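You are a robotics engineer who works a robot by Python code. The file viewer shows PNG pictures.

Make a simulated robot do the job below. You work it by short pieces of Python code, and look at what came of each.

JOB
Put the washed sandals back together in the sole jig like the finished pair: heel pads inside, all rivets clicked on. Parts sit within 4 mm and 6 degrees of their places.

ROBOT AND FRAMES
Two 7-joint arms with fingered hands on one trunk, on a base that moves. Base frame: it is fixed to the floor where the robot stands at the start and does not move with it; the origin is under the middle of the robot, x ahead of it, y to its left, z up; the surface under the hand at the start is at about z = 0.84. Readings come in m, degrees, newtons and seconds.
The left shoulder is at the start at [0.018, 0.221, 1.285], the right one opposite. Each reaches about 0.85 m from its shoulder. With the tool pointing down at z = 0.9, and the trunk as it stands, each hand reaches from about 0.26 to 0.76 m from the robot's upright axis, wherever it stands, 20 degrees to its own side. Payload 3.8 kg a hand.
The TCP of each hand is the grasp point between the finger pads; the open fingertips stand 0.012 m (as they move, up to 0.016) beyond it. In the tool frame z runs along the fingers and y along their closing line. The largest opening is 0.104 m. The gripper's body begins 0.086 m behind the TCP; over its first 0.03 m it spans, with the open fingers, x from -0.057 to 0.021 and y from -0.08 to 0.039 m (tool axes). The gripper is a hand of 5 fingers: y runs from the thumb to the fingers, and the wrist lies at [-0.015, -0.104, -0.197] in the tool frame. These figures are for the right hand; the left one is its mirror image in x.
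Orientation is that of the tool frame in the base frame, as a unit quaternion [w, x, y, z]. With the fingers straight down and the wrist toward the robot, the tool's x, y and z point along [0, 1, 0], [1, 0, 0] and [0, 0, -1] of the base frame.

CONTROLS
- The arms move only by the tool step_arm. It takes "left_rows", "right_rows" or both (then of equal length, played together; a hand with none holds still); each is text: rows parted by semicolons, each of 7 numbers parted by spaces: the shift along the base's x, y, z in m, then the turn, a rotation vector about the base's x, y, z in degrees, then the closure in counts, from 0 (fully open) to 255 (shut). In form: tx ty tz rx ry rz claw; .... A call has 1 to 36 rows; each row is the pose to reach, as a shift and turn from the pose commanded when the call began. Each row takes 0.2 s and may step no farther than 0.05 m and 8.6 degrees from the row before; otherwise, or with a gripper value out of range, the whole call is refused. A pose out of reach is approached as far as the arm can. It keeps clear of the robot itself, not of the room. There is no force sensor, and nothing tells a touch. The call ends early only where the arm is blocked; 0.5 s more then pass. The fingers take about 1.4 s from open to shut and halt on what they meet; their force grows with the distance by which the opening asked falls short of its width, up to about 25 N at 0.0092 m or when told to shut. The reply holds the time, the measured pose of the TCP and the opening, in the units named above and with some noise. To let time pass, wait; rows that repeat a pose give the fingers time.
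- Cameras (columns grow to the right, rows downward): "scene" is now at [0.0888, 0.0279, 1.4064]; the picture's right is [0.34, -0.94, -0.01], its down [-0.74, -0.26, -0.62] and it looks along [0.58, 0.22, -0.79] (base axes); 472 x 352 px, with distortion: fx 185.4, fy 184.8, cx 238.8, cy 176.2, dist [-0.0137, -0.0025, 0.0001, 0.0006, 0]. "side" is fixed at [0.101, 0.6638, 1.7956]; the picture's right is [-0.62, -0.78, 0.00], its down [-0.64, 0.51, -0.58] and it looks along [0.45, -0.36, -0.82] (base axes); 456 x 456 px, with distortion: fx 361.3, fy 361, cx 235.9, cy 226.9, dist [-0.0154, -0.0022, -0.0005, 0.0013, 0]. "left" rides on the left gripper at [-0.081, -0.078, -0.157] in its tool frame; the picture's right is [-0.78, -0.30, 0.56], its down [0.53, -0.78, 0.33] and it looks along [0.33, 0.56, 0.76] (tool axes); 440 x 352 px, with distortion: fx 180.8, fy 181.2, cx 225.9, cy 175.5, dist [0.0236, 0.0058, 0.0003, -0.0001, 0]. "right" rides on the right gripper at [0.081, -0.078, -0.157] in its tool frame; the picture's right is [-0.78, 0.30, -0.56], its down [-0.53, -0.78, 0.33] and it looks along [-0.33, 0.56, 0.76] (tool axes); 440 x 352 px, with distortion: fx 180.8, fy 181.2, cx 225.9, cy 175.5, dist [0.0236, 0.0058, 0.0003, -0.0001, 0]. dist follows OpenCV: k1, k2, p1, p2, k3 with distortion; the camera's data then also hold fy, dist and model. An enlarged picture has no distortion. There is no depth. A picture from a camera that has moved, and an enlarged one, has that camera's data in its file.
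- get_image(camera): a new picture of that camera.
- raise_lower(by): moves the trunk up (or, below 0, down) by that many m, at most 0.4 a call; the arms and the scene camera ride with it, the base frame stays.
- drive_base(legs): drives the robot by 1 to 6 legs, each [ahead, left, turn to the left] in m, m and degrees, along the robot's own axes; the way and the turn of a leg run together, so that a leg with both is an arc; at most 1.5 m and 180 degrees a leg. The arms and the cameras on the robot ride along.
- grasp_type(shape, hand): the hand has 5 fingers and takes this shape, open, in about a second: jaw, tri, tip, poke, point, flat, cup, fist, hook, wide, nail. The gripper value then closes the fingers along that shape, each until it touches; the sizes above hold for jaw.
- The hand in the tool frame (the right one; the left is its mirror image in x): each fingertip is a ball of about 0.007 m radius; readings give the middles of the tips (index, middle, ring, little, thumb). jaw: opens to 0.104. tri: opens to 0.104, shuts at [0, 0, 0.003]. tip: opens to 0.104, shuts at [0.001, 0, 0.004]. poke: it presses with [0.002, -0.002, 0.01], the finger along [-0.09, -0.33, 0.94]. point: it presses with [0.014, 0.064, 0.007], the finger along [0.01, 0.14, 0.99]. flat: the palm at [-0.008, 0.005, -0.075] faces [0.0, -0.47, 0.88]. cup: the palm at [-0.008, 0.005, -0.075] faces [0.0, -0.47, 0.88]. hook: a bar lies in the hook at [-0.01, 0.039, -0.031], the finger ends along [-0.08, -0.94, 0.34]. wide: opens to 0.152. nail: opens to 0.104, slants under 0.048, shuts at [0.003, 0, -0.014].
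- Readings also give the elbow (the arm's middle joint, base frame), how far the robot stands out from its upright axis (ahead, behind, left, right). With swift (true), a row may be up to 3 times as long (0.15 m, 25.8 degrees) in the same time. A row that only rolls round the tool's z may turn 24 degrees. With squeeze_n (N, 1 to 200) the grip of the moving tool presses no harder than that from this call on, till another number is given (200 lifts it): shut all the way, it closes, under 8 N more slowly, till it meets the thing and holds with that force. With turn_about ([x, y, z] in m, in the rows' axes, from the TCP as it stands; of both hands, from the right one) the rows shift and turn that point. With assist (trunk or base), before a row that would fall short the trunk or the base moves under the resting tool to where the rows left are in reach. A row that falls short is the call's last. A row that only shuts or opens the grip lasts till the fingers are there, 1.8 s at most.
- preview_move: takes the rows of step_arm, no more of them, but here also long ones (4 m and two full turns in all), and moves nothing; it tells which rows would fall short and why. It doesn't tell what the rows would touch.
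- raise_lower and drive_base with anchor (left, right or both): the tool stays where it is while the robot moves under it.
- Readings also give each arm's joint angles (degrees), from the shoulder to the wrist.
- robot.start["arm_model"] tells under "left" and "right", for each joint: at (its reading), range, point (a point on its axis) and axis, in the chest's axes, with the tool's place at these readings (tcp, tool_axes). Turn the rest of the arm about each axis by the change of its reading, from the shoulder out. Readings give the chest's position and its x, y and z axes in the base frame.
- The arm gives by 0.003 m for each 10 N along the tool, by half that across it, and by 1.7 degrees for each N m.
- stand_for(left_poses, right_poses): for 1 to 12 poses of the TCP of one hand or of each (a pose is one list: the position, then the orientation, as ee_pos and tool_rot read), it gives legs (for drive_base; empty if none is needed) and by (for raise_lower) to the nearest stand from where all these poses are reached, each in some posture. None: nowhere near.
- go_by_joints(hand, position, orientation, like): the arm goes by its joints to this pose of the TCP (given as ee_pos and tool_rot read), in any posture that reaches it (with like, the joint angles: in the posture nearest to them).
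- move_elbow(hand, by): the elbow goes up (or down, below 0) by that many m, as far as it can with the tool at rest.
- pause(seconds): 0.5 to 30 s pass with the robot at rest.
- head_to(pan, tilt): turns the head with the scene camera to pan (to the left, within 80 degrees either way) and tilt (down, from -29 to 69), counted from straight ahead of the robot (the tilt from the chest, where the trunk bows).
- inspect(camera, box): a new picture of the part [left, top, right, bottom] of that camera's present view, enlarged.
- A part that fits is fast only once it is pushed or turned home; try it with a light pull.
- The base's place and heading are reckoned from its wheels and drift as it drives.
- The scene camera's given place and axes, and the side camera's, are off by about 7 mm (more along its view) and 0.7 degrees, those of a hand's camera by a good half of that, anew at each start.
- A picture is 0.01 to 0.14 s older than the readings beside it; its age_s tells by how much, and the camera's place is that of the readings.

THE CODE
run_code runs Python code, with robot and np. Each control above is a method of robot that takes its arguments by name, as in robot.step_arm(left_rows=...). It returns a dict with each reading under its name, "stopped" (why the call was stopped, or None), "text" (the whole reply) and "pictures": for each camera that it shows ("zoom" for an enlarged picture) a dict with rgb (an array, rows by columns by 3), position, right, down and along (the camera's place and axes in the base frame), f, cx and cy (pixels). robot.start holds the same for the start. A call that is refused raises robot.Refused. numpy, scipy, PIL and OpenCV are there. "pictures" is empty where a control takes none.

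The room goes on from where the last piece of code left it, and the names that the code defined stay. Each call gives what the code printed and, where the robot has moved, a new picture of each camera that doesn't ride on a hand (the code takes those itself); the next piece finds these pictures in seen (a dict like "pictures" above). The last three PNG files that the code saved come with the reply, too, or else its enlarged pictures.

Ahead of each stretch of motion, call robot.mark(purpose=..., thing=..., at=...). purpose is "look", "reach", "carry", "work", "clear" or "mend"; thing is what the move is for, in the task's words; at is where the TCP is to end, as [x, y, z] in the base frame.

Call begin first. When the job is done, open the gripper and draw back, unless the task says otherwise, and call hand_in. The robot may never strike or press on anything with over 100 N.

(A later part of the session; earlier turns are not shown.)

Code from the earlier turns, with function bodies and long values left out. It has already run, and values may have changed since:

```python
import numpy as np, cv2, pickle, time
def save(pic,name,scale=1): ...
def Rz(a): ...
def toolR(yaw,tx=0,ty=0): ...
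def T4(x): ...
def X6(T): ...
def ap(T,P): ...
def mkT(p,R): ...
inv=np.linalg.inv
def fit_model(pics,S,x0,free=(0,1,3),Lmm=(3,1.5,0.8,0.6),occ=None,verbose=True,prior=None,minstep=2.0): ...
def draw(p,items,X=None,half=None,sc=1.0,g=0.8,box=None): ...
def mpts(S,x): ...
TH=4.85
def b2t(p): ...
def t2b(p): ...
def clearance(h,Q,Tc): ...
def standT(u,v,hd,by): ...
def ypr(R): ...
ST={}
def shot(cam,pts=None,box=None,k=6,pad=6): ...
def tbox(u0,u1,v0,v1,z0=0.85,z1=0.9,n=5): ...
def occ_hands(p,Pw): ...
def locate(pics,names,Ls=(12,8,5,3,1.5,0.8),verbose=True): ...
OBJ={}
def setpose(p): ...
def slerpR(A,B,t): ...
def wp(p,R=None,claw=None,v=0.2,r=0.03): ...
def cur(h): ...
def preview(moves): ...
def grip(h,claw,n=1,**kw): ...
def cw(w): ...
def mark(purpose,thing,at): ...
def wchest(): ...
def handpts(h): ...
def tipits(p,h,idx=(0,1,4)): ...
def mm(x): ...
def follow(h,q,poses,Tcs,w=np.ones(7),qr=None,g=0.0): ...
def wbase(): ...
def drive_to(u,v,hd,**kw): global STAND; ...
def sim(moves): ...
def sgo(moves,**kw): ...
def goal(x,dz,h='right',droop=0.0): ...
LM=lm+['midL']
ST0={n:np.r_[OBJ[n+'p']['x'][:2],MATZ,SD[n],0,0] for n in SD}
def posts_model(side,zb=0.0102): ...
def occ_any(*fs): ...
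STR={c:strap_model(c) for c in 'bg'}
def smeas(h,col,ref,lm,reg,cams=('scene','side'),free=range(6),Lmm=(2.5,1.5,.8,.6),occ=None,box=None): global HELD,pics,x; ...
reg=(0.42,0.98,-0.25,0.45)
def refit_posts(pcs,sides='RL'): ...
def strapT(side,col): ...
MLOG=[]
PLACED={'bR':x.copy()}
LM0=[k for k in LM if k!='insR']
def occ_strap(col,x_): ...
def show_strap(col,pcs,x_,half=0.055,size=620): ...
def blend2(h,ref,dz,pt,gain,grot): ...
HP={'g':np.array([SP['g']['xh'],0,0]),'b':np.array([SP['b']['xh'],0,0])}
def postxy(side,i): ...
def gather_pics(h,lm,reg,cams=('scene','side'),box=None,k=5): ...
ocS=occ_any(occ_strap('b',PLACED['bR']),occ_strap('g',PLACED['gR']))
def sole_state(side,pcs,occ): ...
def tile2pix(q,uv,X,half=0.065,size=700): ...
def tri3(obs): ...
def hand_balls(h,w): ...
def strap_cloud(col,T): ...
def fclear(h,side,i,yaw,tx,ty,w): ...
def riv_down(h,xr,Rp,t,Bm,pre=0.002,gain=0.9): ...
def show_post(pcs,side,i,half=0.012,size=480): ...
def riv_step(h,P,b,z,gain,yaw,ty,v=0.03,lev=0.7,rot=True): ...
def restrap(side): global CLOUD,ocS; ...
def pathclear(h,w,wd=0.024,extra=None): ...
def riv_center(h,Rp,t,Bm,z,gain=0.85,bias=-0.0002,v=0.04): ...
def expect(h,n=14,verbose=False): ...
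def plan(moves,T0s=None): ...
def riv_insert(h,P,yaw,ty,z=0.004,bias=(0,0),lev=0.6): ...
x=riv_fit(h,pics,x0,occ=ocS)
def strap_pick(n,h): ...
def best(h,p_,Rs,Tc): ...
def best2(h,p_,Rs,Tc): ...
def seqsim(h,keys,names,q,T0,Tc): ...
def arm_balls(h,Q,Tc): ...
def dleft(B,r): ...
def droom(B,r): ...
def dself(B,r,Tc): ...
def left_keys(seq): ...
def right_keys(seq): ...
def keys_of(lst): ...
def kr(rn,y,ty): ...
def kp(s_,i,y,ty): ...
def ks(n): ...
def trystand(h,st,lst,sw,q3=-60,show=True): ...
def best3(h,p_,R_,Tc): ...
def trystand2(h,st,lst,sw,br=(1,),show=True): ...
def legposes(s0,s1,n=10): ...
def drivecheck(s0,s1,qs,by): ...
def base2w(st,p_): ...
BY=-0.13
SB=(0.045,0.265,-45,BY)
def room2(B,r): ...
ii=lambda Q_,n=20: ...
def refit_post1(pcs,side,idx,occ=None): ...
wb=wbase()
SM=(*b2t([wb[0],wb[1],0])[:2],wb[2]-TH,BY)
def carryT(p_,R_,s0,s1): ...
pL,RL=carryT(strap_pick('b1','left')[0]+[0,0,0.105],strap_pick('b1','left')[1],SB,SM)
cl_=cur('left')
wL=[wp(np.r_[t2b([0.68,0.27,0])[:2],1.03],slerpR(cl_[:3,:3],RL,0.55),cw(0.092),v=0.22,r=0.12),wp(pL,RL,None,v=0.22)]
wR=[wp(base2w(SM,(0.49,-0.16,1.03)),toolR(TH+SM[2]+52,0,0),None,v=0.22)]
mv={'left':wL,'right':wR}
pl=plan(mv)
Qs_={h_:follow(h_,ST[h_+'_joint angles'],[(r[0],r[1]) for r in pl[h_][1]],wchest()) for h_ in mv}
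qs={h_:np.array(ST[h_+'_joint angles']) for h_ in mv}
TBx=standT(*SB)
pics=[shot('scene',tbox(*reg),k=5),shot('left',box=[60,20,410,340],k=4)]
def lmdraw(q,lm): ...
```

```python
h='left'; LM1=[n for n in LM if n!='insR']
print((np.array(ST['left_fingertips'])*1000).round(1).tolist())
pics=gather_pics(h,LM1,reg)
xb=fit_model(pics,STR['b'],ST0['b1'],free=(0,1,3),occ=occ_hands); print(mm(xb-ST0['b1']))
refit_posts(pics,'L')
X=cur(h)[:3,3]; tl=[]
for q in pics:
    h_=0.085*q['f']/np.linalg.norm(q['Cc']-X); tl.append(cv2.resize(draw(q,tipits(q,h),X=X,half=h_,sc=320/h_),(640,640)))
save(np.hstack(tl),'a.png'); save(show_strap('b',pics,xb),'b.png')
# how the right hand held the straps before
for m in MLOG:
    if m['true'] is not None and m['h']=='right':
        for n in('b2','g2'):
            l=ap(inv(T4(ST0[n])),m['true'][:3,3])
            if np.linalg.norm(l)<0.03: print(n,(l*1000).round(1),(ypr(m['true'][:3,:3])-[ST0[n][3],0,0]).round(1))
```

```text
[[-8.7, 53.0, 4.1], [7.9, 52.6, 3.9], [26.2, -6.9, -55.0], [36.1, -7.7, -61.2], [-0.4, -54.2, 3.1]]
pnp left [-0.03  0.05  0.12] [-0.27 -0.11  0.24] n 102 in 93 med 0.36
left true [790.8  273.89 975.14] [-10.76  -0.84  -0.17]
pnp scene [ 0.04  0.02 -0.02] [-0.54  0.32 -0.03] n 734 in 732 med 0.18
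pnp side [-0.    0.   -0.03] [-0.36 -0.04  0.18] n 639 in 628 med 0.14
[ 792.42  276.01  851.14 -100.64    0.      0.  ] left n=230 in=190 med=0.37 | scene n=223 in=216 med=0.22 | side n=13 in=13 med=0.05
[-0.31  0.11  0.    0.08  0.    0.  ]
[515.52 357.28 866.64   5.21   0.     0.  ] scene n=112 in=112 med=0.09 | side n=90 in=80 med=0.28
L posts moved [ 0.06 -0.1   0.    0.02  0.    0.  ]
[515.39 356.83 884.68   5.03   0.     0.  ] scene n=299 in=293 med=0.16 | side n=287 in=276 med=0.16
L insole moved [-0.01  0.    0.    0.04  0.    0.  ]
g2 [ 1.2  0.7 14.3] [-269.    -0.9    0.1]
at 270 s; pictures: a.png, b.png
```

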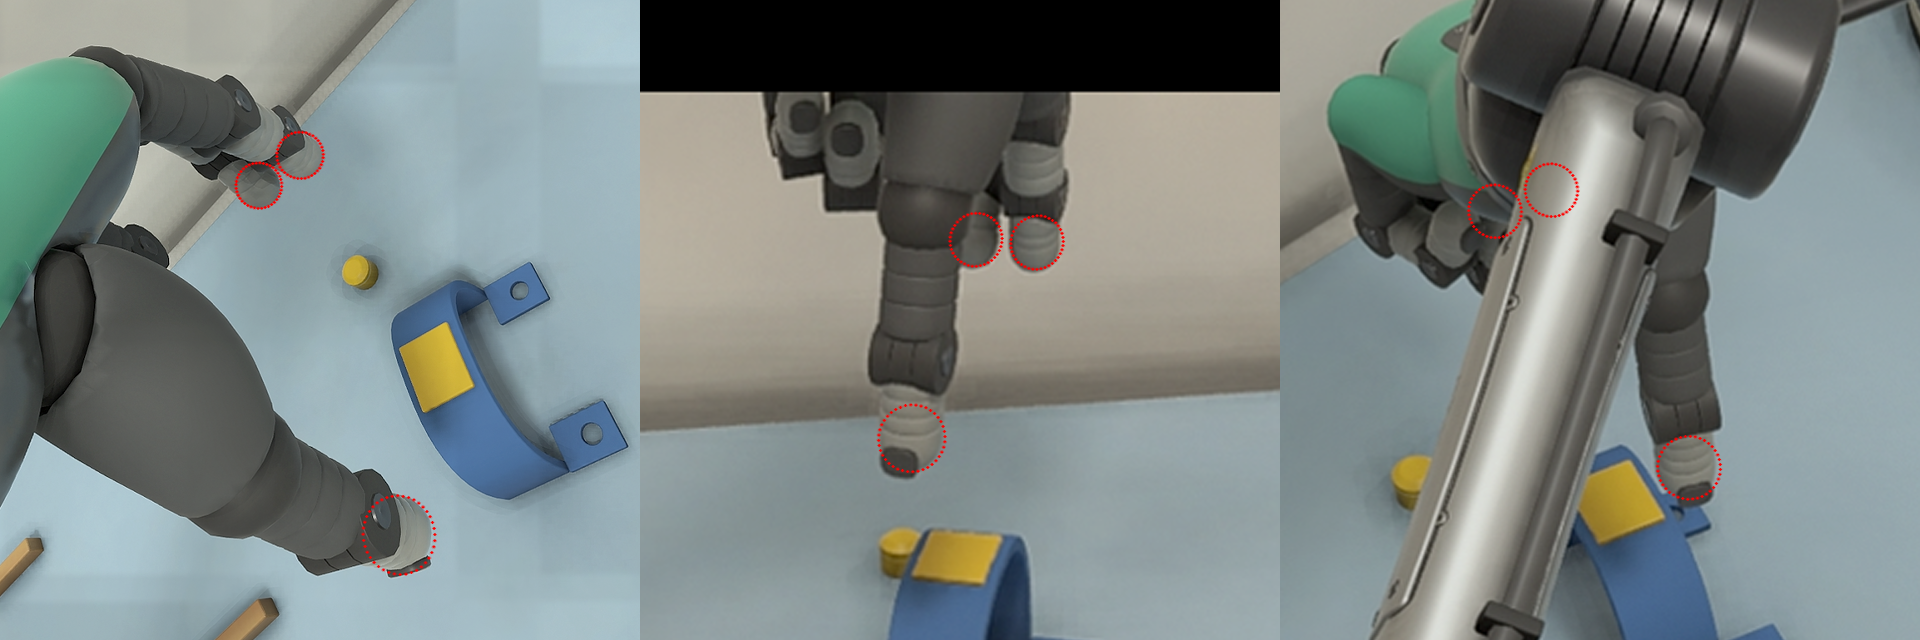

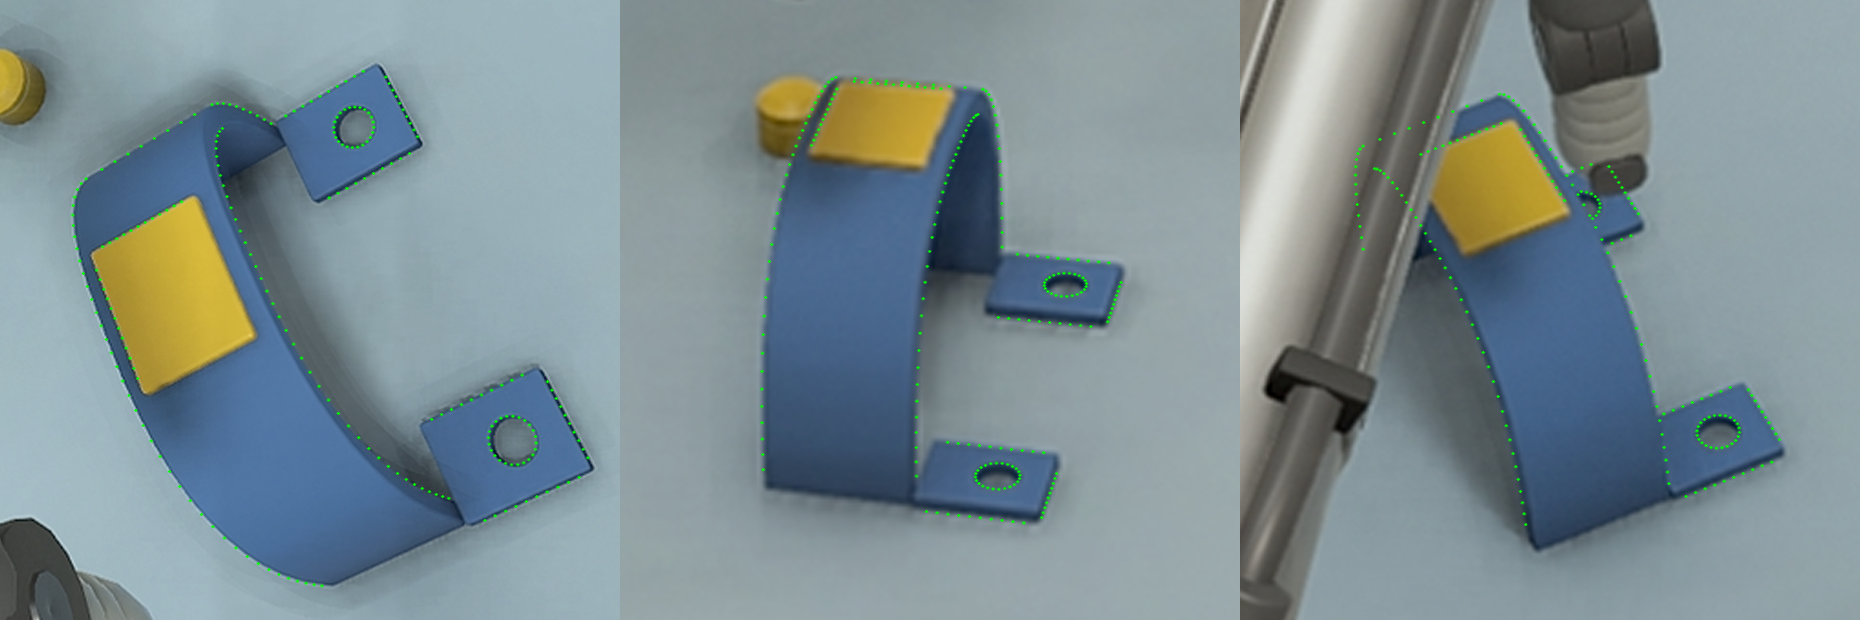

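```python
ST0['b1']=xb; pg,Rg=strap_pick('b1','left'); c=cur(h)
w=[wp(pg+[0,0,0.06],Rg,None,v=0.14,r=0.02),wp(pg,Rg,None,v=0.09)]
mark('reach','blue strap',pg); sgo({h:w})
LM1=[n for n in LM1 if n!='b1p']; LM=[n for n in LM if n!='b1p']; LM0=[n for n in LM0 if n!='b1p']
pics=gather_pics(h,LM1+['b1p'],reg)
xb=fit_model(pics,STR['b'],ST0['b1'],free=(0,1,3),occ=occ_hands); print(mm(xb-ST0['b1']))
print('tips in strap frame',(ap(inv(T4(xb)),handpts(h))*1000).round(1)[[0,1,4]].tolist(),'tcp',(ap(inv(T4(xb)),cur(h)[:3,3])*1000).round(1))
save(show_strap('b',pics,xb,0.075),'a.png')
```

```text
sim left 8 rows q [ 65.  72. -63.  84.  53. -57.  49.] sw 82 cl min 0.122 end 0.122 jm min 45 end 58 d 0.500
left 8 rows; off [ 1.6 -0.2 -2.2] [-0.07  0.21 -0.09]
left p [794.4 271.  866. ] ypr [-10.85  -0.8   -0.15] w 90.9 tri q [ 64.  72. -61.  83.  53. -57.  48.] E [0.503 0.497 1.095] cl 0.121
t 271.5 base [0.0238, 0.2659, -40.9] chest [0.0313, 0.2597, 1.1533] out [0.646, 0.358, 0.571, 0.541]
pnp left [0.01 0.04 0.07] [-1.1  -0.01  1.44] n 45 in 39 med 0.44
left true [793.42 275.75 867.39] [-10.7   -0.76  -0.14]
pnp scene [ 0.02  0.01 -0.02] [-0.34  0.23  0.  ] n 707 in 703 med 0.20
pnp side [-0.    0.   -0.03] [-0.34  0.03  0.13] n 606 in 601 med 0.13
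[ 792.61  276.11  851.14 -100.7     0.      0.  ] left n=189 in=116 med=0.38 | scene n=157 in=153 med=0.20
[ 0.19  0.1   0.   -0.06  0.    0.  ]
tips in strap frame [[8.9, 53.9, 12.9], [-7.7, 53.5, 13.0], [0.6, -53.3, 12.4]] tcp [ 0.2  0.9 16.3]
at 272 s; pictures: scene, side, a.png
```

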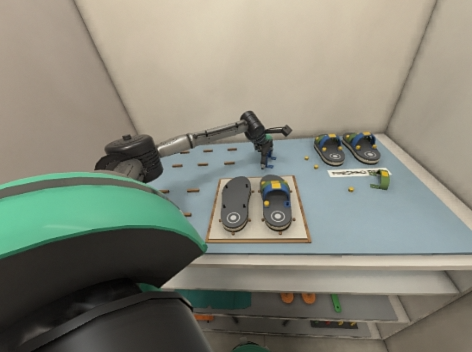

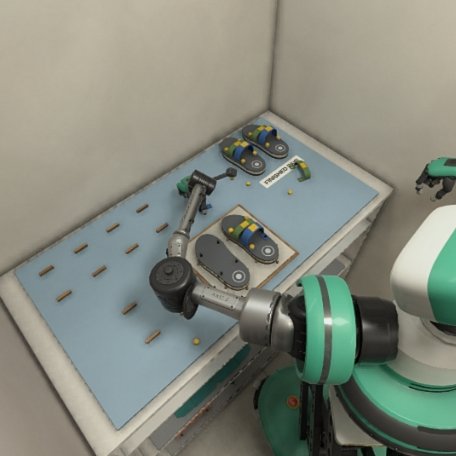

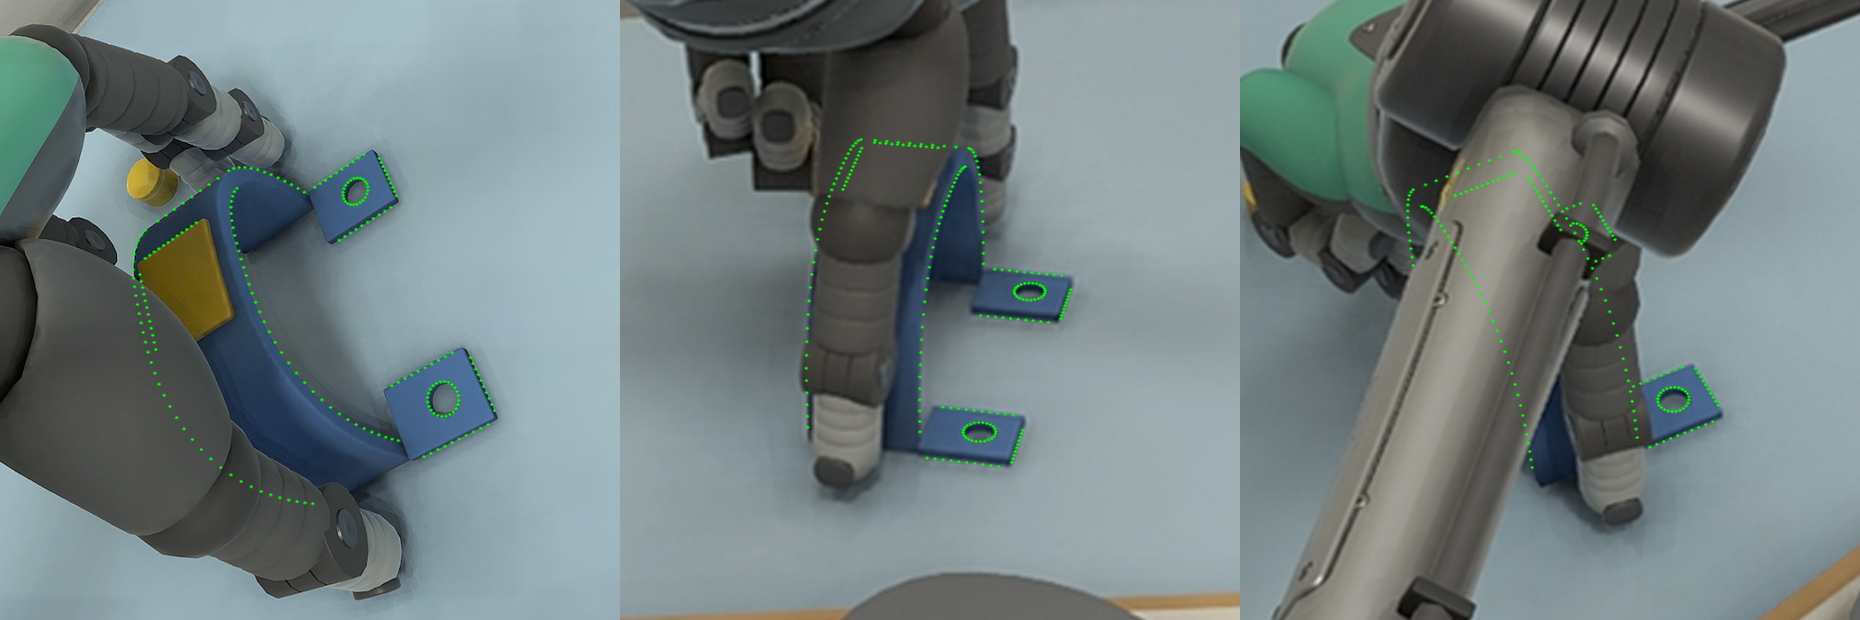

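```python
grip(h,255,squeeze_n=12)
HELD=inv(cur(h))@T4(xb); ref=X6(strapT('L','b'))
a=smeas(h,'b',xb,LM1,reg)
```

```text
left w 68.7 [[-9.1, 43.7, 3.5], [8.6, 42.9, 4.7], [24.9, -6.9, -56.1], [35.8, -7.8, -63.1], [-0.3, -41.2, 2.4]]
pnp left [-0.01  0.05  0.04] [-1.15 -0.1   0.02] n 18 in 12 med 0.69
left true [793.28 275.76 866.28] [-10.67  -0.79  -0.15]
pnp scene [ 0.02  0.01 -0.02] [-0.32  0.24 -0.01] n 697 in 693 med 0.20
pnp side [-0.    0.   -0.03] [-0.34  0.03  0.13] n 606 in 601 med 0.13
[ 794.75  274.91  850.34 -101.01   -0.09   -0.92] left n=190 in=140 med=0.24 | scene n=158 in=100 med=0.57
in hand change [ 0.66  2.43  0.66 -0.35 -0.08 -0.9 ]
rel [ 0.78  2.33 -0.8  -0.32 -0.09 -0.92]
holes off [[0.94, 2.19, -0.43], [0.62, 2.19, -0.34]]
tips in strap frame [[8.5, 42.2, 13.0], [-9.2, 41.3, 12.0], [0.2, -42.8, 12.9]]
at 273 s; pictures: scene, side, a.png
```

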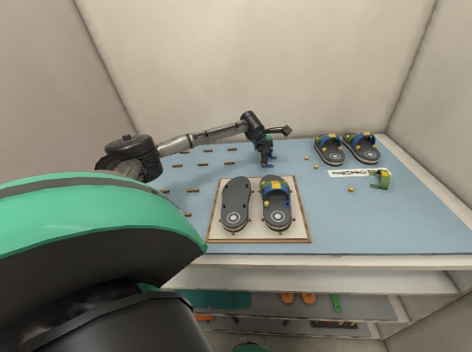

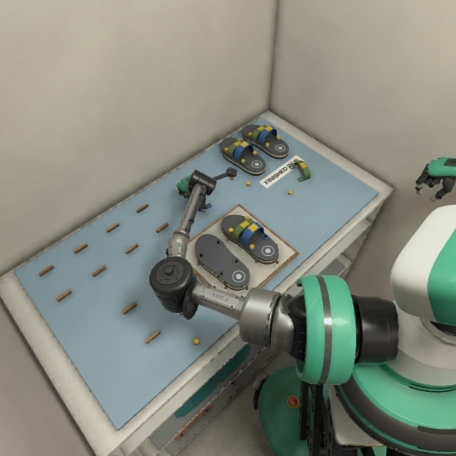

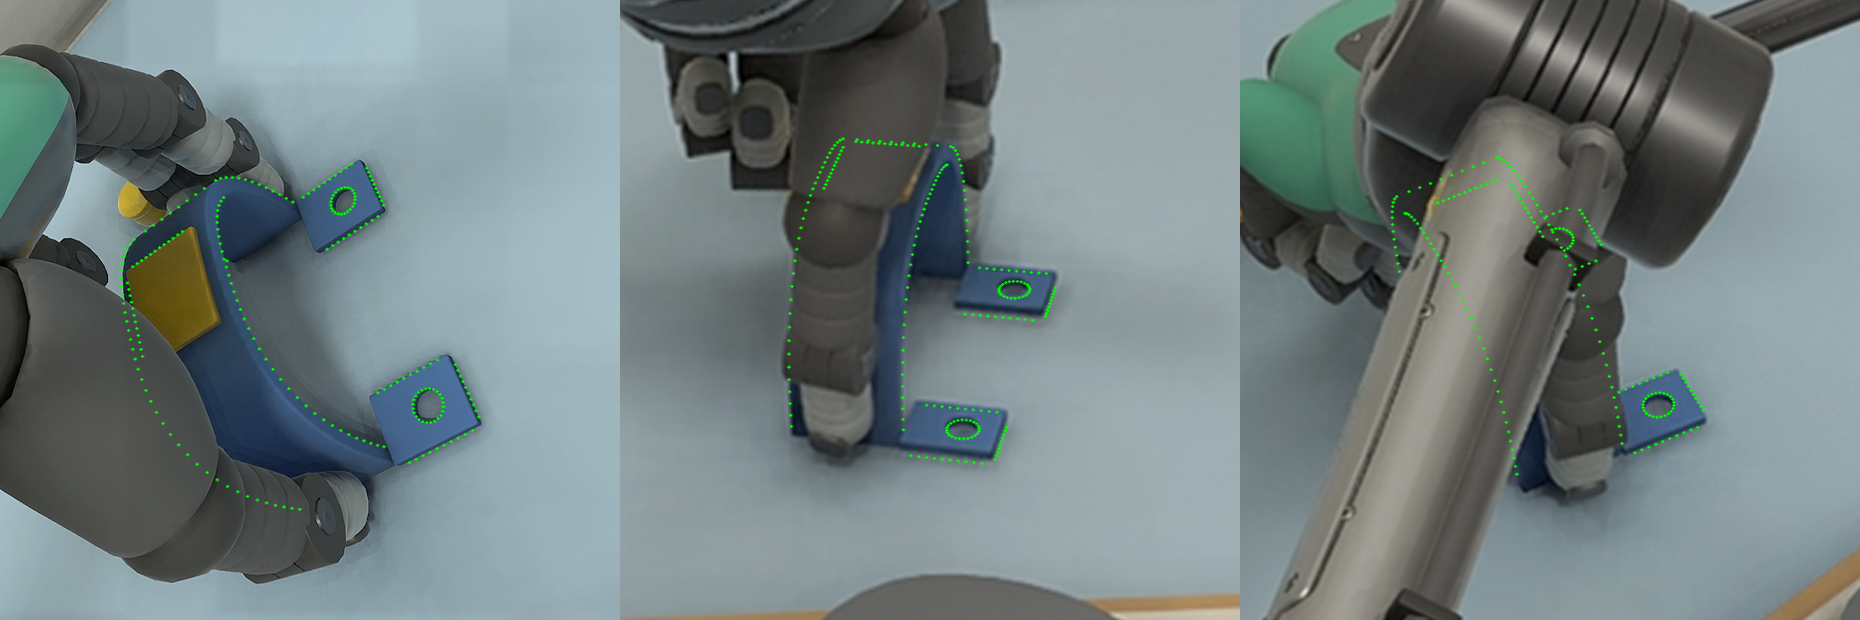

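```python
c=cur(h); T1=goal(ref,0.019,h); p1,R1=T1[:3,3],T1[:3,:3]
w=[wp(c[:3,3]+[0,0,0.10],slerpR(c[:3,:3],R1,0.12),None,v=0.14,r=0.045),wp(np.r_[p1[:2],0.965],R1,None,v=0.2,r=0.025),wp(p1,R1,None,v=0.08)]
pl=plan({h:w})[h][1]; print((b2t([r[0] for r in pl])*1000).round().astype(int).tolist(),ypr(R1)-[TH,0,0])
mark('carry','blue strap',goal(ref,0,h)[:3,3]); sgo({h:w})
LM2=[n for n in LM if n not in('insL','insR')]
a=smeas(h,'b',ref,LM2+['insR'],reg,occ=occ_any(occ_hands,ocS)); expect(h,verbose=True)
```

```text
[[814, 208, 873], [814, 208, 895], [814, 208, 923], [807, 211, 951], [784, 221, 965], [756, 233, 966], [728, 245, 966], [700, 258, 966], [672, 270, 966], [643, 282, 965], [615, 294, 965], [587, 307, 965], [571, 314, 951], [570, 314, 935], [570, 314, 923], [570, 314, 920]] [-89.2998  -0.8802   0.7682]
sim left 16 rows q [ 73. 119. -79. 124. 125. -47. -55.] sw 99 cl min 0.117 end 0.118 jm min 20 end 20 d 0.346
left 16 rows; off [-3.3 -1.7  0.6] [-0.   -0.27  0.14]
left p [539.5 355.8 920.1] ypr [-84.49  -0.91   1.08] w 65.8 tri q [ 75. 119. -80. 124. 123. -47. -54.] E [0.358 0.644 1.197] cl 0.120
t 276.4 base [0.0239, 0.2659, -40.9] chest [0.0311, 0.2599, 1.1535] out [0.553, 0.358, 0.546, 0.541]
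pnp left [ 0.05 -0.03  0.07] [0.89 0.68 0.16] n 472 in 456 med 0.24
left true [540.31 360.1  920.38] [-84.34  -0.93   1.13]
pnp scene [ 0.01 -0.   -0.02] [-0.31  0.04  0.19] n 613 in 593 med 0.21
pnp side [-0.01 -0.   -0.03] [-0.3  -0.16  0.22] n 576 in 559 med 0.19
[ 540.39  357.79  904.12 -174.23    0.11    0.02] left n=185 in=160 med=0.28 | scene n=211 in=204 med=0.25 | side n=92 in=79 med=0.30
in hand change [-0.07  0.67 -0.3   0.45  0.06 -0.34]
rel [ 1.13  1.76 19.49  0.56  0.11  0.02]
holes off [[0.84, 2.01, 19.53], [1.41, 2.01, 19.42]]
tips in strap frame [[7.7, 40.8, 13.1], [-8.8, 40.7, 12.3], [0.2, -43.2, 12.5]]
now off its mean by [-0.4 -0.4  0.3] n 2
at 276 s; pictures: scene, side, a.png
```

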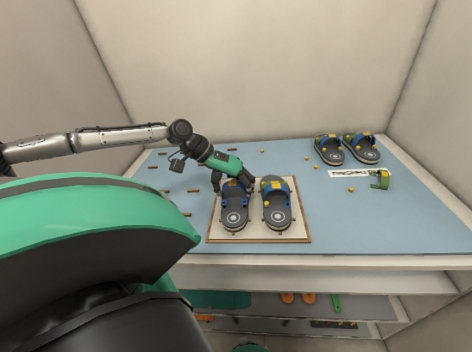

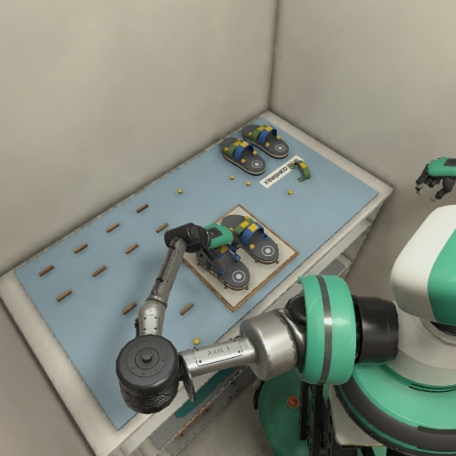

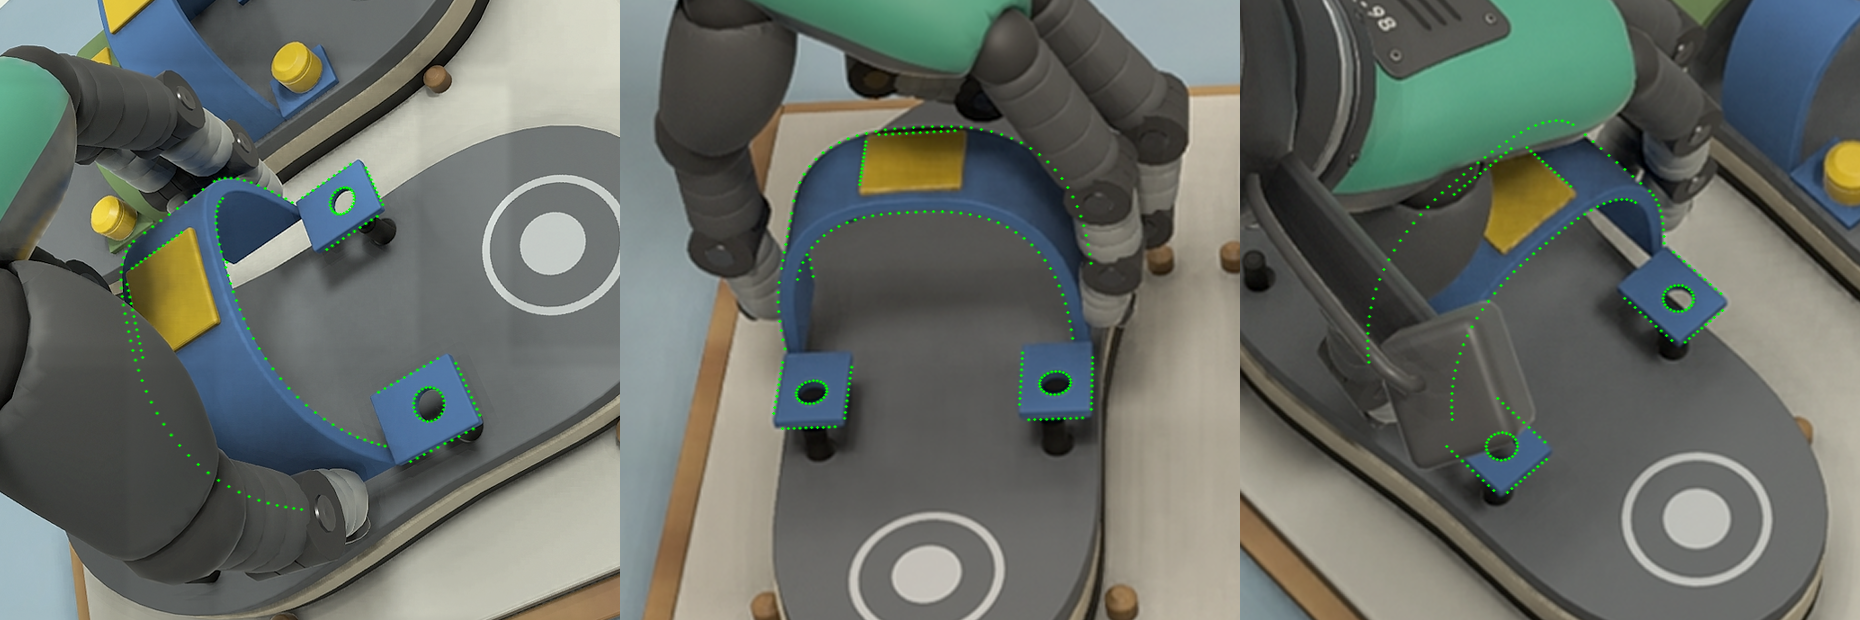

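```python
T1=goal(ref,0.0135,h)
sgo({h:[wp(T1[:3,3]+[0,0,0.002],T1[:3,:3],None,v=0.03,r=0.002),wp(T1[:3,3],T1[:3,:3],None,v=0.03)]})
a=smeas(h,'b',ref,LM2+['insR'],reg,occ=occ_any(occ_hands,ocS)); expect(h,verbose=True)
def posts_in(q,side,idx):
    def f(p,x_):
        S=posts_model(side,0.0175)(p,x_); n=len(S)//4; return [s for i in idx for s in S[i*n:(i+1)*n]]
    return mpts(f(q,OBJ['out'+side]['x']),OBJ['out'+side]['x'])
def show_holes(col,x_,side,idx,half=0.014,size=400):
    rows=[]
    for i in idx:
        X=postxy(side,i)+[0,0,0.005]; rows.append(np.hstack([cv2.resize(draw(q,[(mpts(STR[col](q,x_),x_),(0,255,0)),(posts_in(q,side,[i]),(255,0,0))],X=X,half=half*q['f']/np.linalg.norm(q['Cc']-X),sc=size/2/(half*q['f']/np.linalg.norm(q['Cc']-X)),g=0.6),(size,size)) for q in pics]))
    return np.vstack(rows)
save(show_holes('b',x,'L',(0,1)),'a.png')
```

```text
sim left 2 rows q [ 75. 119. -81. 124. 124. -47. -55.] sw 98 cl min 0.117 end 0.118 jm min 20 end 20 d 0.346
left 2 rows; off [2.5 1.1 0.6] [-0.06 -0.08 -0.01]
left p [543.  358.7 914.7] ypr [-85.06  -0.86   1.13] w 67.6 tri q [ 75. 118. -81. 124. 124. -47. -55.] E [0.359 0.646 1.199] cl 0.121
t 277.2 base [0.0238, 0.2659, -40.9] chest [0.0311, 0.2599, 1.1535] out [0.553, 0.358, 0.547, 0.541]
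pnp left [ 0.07 -0.02 -0.02] [-1.01 -0.49  0.21] n 475 in 453 med 0.24
left true [541.8  361.82 915.01] [-84.86  -0.94   1.11]
pnp scene [ 0.01 -0.   -0.02] [-0.31 -0.02  0.19] n 613 in 594 med 0.23
pnp side [-0.01 -0.   -0.03] [-0.32 -0.16  0.19] n 587 in 569 med 0.19
[ 542.35  359.8   898.39 -175.4     0.02    1.56] left n=189 in=164 med=0.25 | scene n=216 in=209 med=0.30 | side n=107 in=83 med=0.24
in hand change [-0.51 -0.25 -0.37 -0.66 -0.09  1.55]
rel [-1.01 -0.07 13.75 -0.61  0.02  1.56]
holes off [[-0.7, -0.35, 13.05], [-1.34, -0.34, 13.03]]
tips in strap frame [[7.7, 41.7, 13.9], [-9.1, 40.8, 12.5], [0.9, -43.0, 12.8]]
now off its mean by [ 0.1 -0.   0.3] n 3
at 277 s; pictures: scene, side, a.png
```

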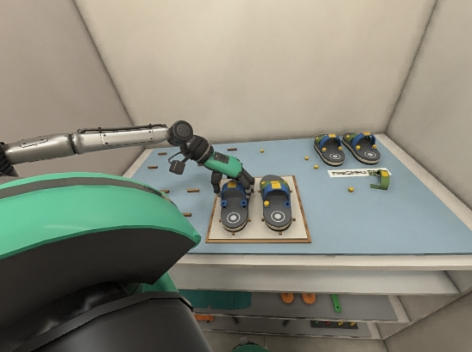

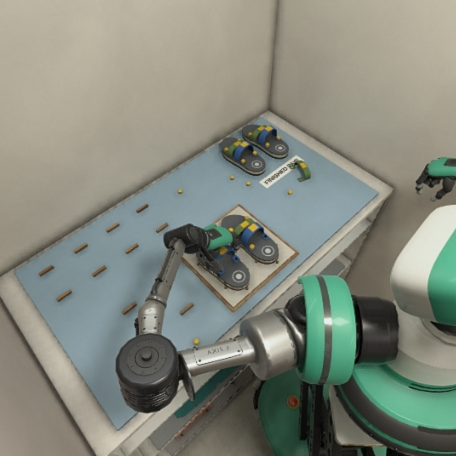

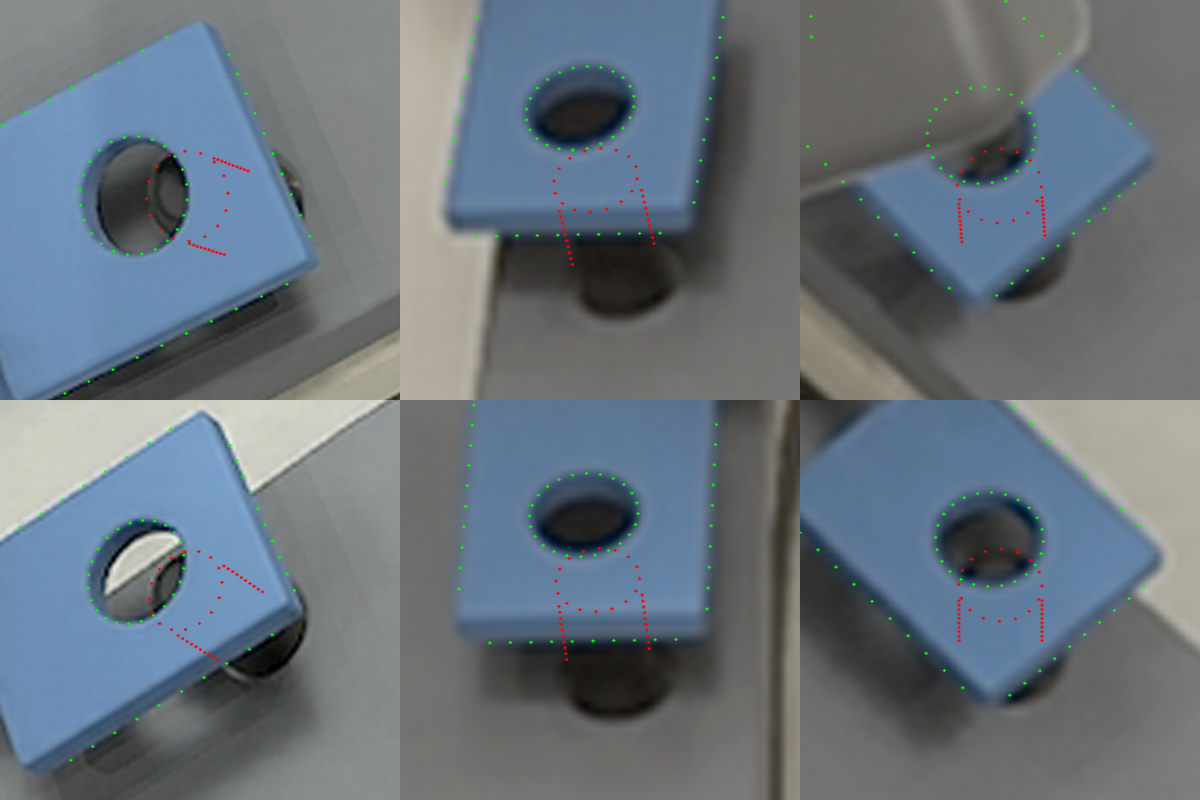

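```python
p1,R1=blend2(h,ref,0.0122,HP['b'],1.0,0.8)
sgo({h:[wp(p1,R1,None,v=0.012,r=0.0005),wp(p1-[0,0,0.0055],R1,None,v=0.015)]})
a=smeas(h,'b',ref,LM2+['insR'],reg,occ=occ_any(occ_hands,ocS)); expect(h,verbose=True)
save(show_holes('b',x,'L',(0,1)),'a.png')
```

```text
sim left 5 rows q [ 74. 118. -82. 123. 124. -47. -55.] sw 99 cl min 0.118 end 0.119 jm min 21 end 21 d 0.350
left 5 rows; off [ 0.7 -0.2 -0.7] [-0.18  0.02 -0.19]
left p [543.1 358.3 907.1] ypr [-84.75  -1.02  -0.16] w 67.6 tri q [ 74. 118. -82. 122. 124. -47. -55.] E [0.363 0.642 1.194] cl 0.122
t 278.6 base [0.0239, 0.2659, -40.9] chest [0.0311, 0.2599, 1.1535] out [0.553, 0.358, 0.551, 0.541]
pnp left [-0.    0.04 -0.02] [-1.29 -0.01 -0.22] n 475 in 456 med 0.24
left true [541.49 362.22 906.76] [-84.53  -1.    -0.2 ]
pnp scene [ 0.01 -0.01 -0.01] [-0.28 -0.05  0.17] n 609 in 591 med 0.22
pnp side [-0.01 -0.   -0.03] [-0.29 -0.16  0.21] n 593 in 572 med 0.19
[ 541.71  360.11  890.13 -175.02    0.09    0.31] left n=188 in=143 med=0.27 | scene n=219 in=203 med=0.29 | side n=121 in=87 med=0.32
in hand change [-0.04  0.04 -0.01  0.07 -0.    0.06]
rel [-0.41 -0.43  5.49 -0.23  0.09  0.31]
holes off [[-0.29, -0.54, 5.4], [-0.52, -0.54, 5.31]]
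tips in strap frame [[7.8, 41.6, 13.9], [-9.0, 40.8, 12.5], [0.8, -43.0, 12.8]]
now off its mean by [ 0.2  0.3 -0.9] n 4
at 279 s; pictures: scene, side, a.png
```

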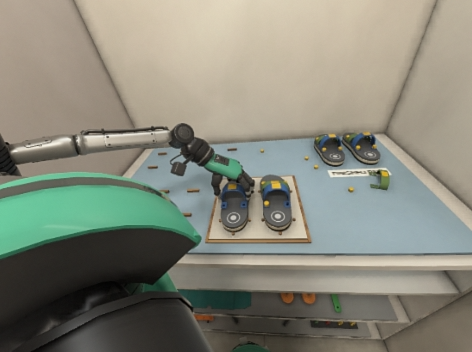

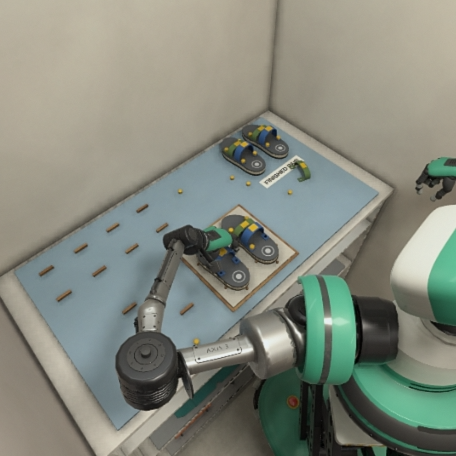

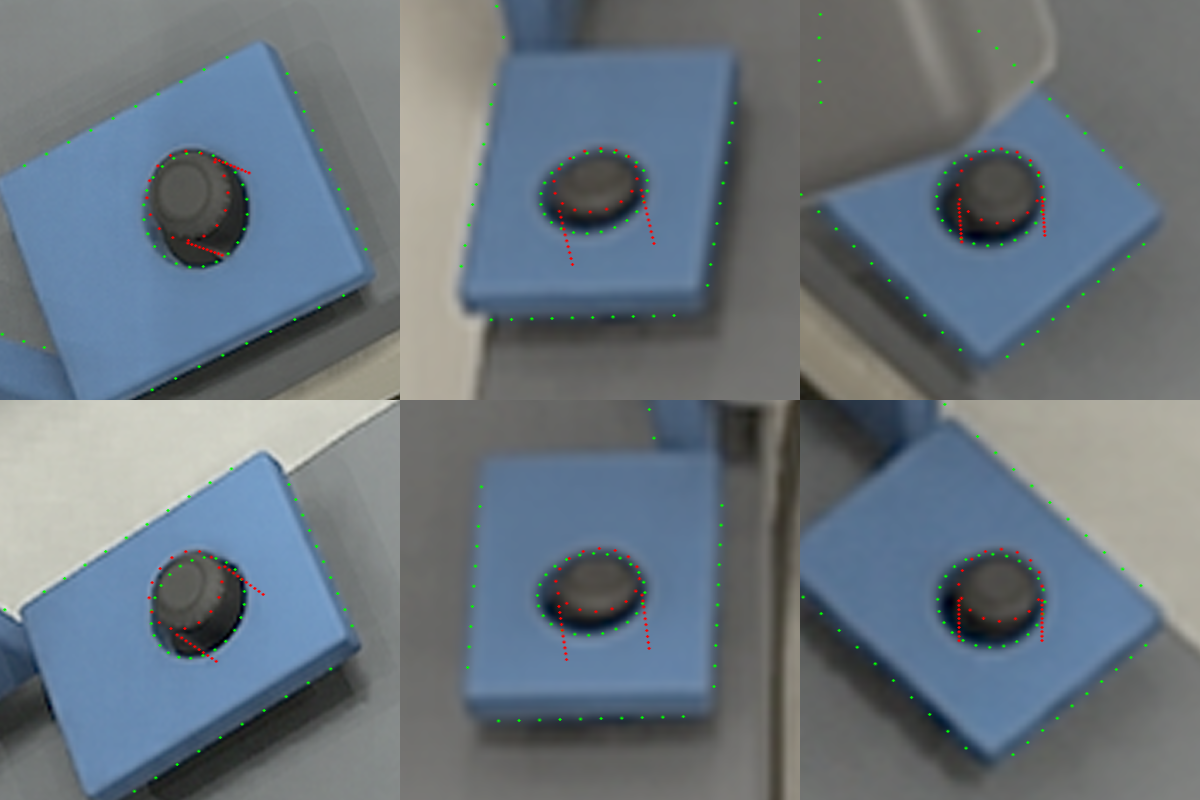

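```python
p1,R1=blend2(h,ref,0.0004,HP['b'],0.8,0.8)
sgo({h:[wp(p1,R1,None,v=0.02)]})
mark('clear','blue strap',p1+[0,0,0.07])
grip(h,cw(0.090))
pics=gather_pics(h,LM2+['insR'],reg)
x=fit_model(pics,STR['b'],ref,free=range(6),occ=occ_any(occ_hands,ocS),Lmm=(2.5,1.5,.8,.6)); print('rel',mm(X6(inv(T4(ref))@T4(x)))); PLACED['bL']=x
print('tips in strap frame',(ap(inv(T4(x)),handpts(h))*1000).round(1)[[0,1,4]].tolist())
save(show_strap('b',pics,x,0.075),'a.png')
```

```text
sim left 3 rows q [ 74. 117. -83. 122. 124. -46. -56.] sw 99 cl min 0.119 end 0.120 jm min 21 end 22 d 0.352
left 3 rows; off [-0.9 -0.5 -1. ] [ 0.01 -0.26 -0.08]
left p [541.9 357.5 901. ] ypr [-84.64  -0.95  -0.15] w 66.9 tri q [ 74. 117. -83. 122. 124. -46. -56.] E [0.365 0.644 1.196] cl 0.123
t 279.7 base [0.0239, 0.2659, -40.9] chest [0.0311, 0.2599, 1.1535] out [0.553, 0.358, 0.551, 0.541]
left w 88.9 [[-8.8, 52.2, 3.5], [8.9, 52.8, 4.4], [25.3, -7.0, -55.4], [35.7, -6.8, -63.0], [-0.7, -52.4, 2.8]]
pnp left [-0.02  0.08 -0.  ] [ 0.12 -0.24 -0.41] n 473 in 451 med 0.24
left true [541.86 361.57 900.5 ] [-84.18  -1.02  -0.49]
pnp scene [ 0.01 -0.   -0.02] [-0.32 -0.01  0.15] n 604 in 585 med 0.22
pnp side [-0.01 -0.   -0.03] [-0.3  -0.15  0.21] n 597 in 573 med 0.19
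[ 541.22  359.53  884.82 -174.2    -0.13   -0.35] left n=186 in=125 med=0.31 | scene n=230 in=206 med=0.34 | side n=119 in=104 med=0.22
rel [ 0.13  0.09  0.19  0.59 -0.13 -0.35]
tips in strap frame [[8.0, 50.3, 13.3], [-9.7, 50.9, 12.3], [-0.0, -54.3, 11.8]]
at 281 s; pictures: scene, side, a.png
```

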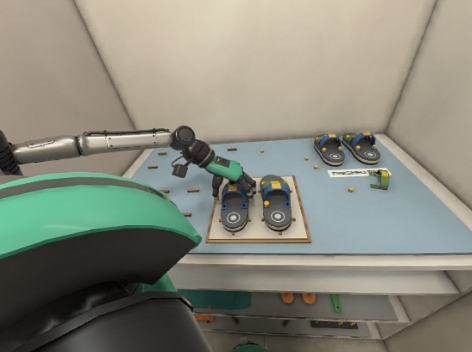

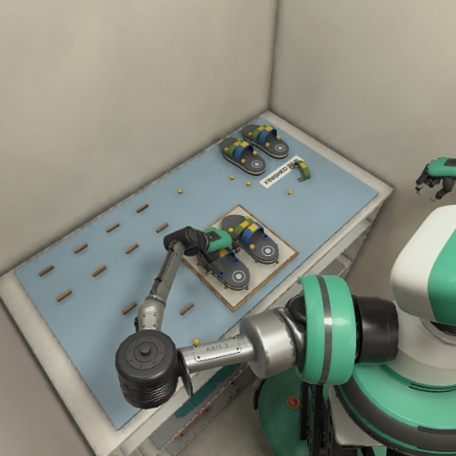

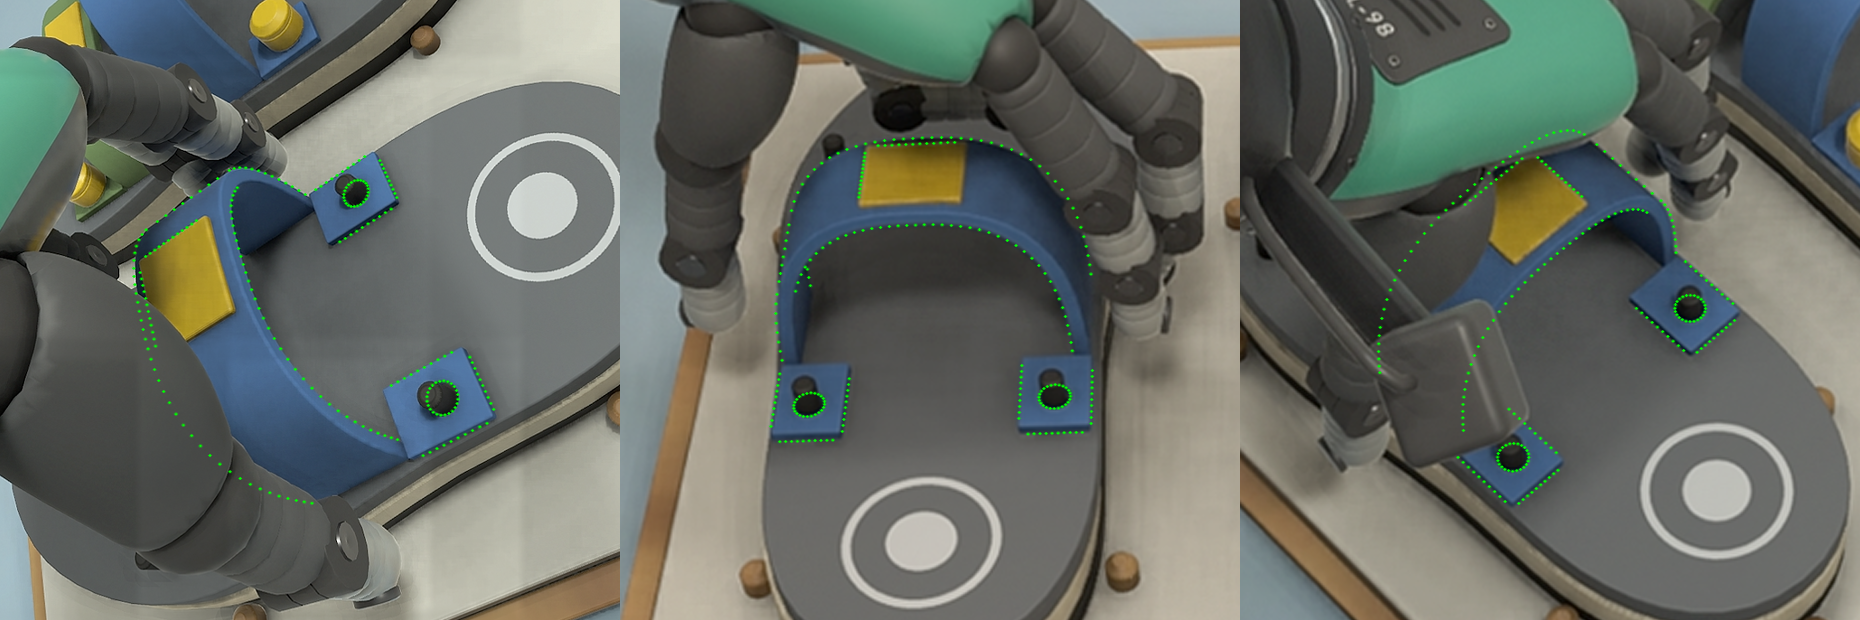

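```python
ocS=occ_any(*[occ_strap(k[0],v) for k,v in PLACED.items()])
pg,Rg=strap_pick('g1','left'); c=cur(h)
w=[wp(np.r_[c[:2,3],0.99],None,None,v=0.14,r=0.025),wp(np.r_[pg[:2],0.975],Rg,cw(0.102),v=0.22,r=0.05),wp(pg+[0,0,0.03],Rg,None,v=0.12,r=0.01),wp(pg+[0,0,0.007],Rg,None,v=0.07)]
pl=plan({h:w})[h][1]; print((b2t([r[0] for r in pl])*1000).round().astype(int).tolist())
Qp=follow(h,ST['left_joint angles'],[(r[0],r[1]) for r in pl],wchest()); Ba,ra=arm_balls('left',Qp,wchest()); Bb,rb=arm_balls('right',np.array(ST['right_joint angles']),wchest())
print('to right arm',(np.linalg.norm(Ba[:,:,None]-Bb,axis=-1)-ra[:,None]-rb).min().round(3))
mark('reach','green strap',pg); sgo({h:w})
pics=gather_pics(h,LM2+['insR'],reg); expect(h,verbose=True)
xg=fit_model(pics,STR['g'],ST0['g1'],free=(0,1,3),occ=occ_hands); print(mm(xg-ST0['g1']))
print('tips in strap frame',(ap(inv(T4(xg)),handpts(h))*1000).round(1)[[0,1,4]].tolist(),'tcp',(ap(inv(T4(xg)),cur(h)[:3,3])*1000).round(1))
save(show_strap('g',pics,xg,0.075),'a.png')
```

```text
[[570, 315, 906], [570, 315, 928], [570, 315, 956], [572, 309, 983], [580, 271, 989], [588, 229, 987], [597, 188, 986], [606, 146, 985], [614, 104, 983], [623, 62, 982], [632, 21, 981], [640, -21, 979], [649, -63, 978], [658, -104, 977], [665, -140, 970], [669, -158, 950], [669, -160, 926], [669, -160, 903], [669, -160, 887], [669, -160, 876], [669, -160, 873]]
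to right arm 0.187
sim left 21 rows q [ 82.   9. -66.  40.  32. -69.  58.] sw 65 cl min 0.100 end 0.100 jm min 20 end 32 d 0.603
left 21 rows; off [0.9 0.2 1.6] [ 0.11  0.3  -0.12]
left p [ 680.2 -107.   875.9] ypr [-15.77  -0.66  -0.  ] w 97.8 tri q [ 83.  10. -69.  40.  35. -68.  59.] E [0.453 0.19  1.081] cl 0.096
t 285.8 base [0.0238, 0.2659, -40.9] chest [0.0312, 0.2595, 1.153] out [0.81, 0.358, 0.333, 0.541]
pnp left [-0.03  0.06 -0.03] [-1.37  0.05 -0.15] n 104 in 93 med 0.26
left true [ 680.21 -102.72  875.59] [-15.54  -0.61  -0.06]
pnp scene [0.   0.02 0.01] [-0.27  0.17 -0.01] n 201 in 195 med 0.22
pnp side [-0.   -0.   -0.03] [-0.27 -0.25  0.01] n 538 in 519 med 0.19
now off its mean by [-0.3  0.2  2. ] n 6
[ 680.59 -102.94  851.33   74.42    0.      0.  ] left n=148 in=136 med=0.37 | scene n=162 in=137 med=0.51 | side n=61 in=53 med=0.18
[-0.03  0.11  0.   -0.12  0.    0.  ]
tips in strap frame [[-9.1, -55.8, 20.9], [8.2, -57.5, 20.7], [-0.6, 59.1, 20.9]] tcp [ 0.1  0.4 24.3]
at 286 s; pictures: scene, side, a.png
```

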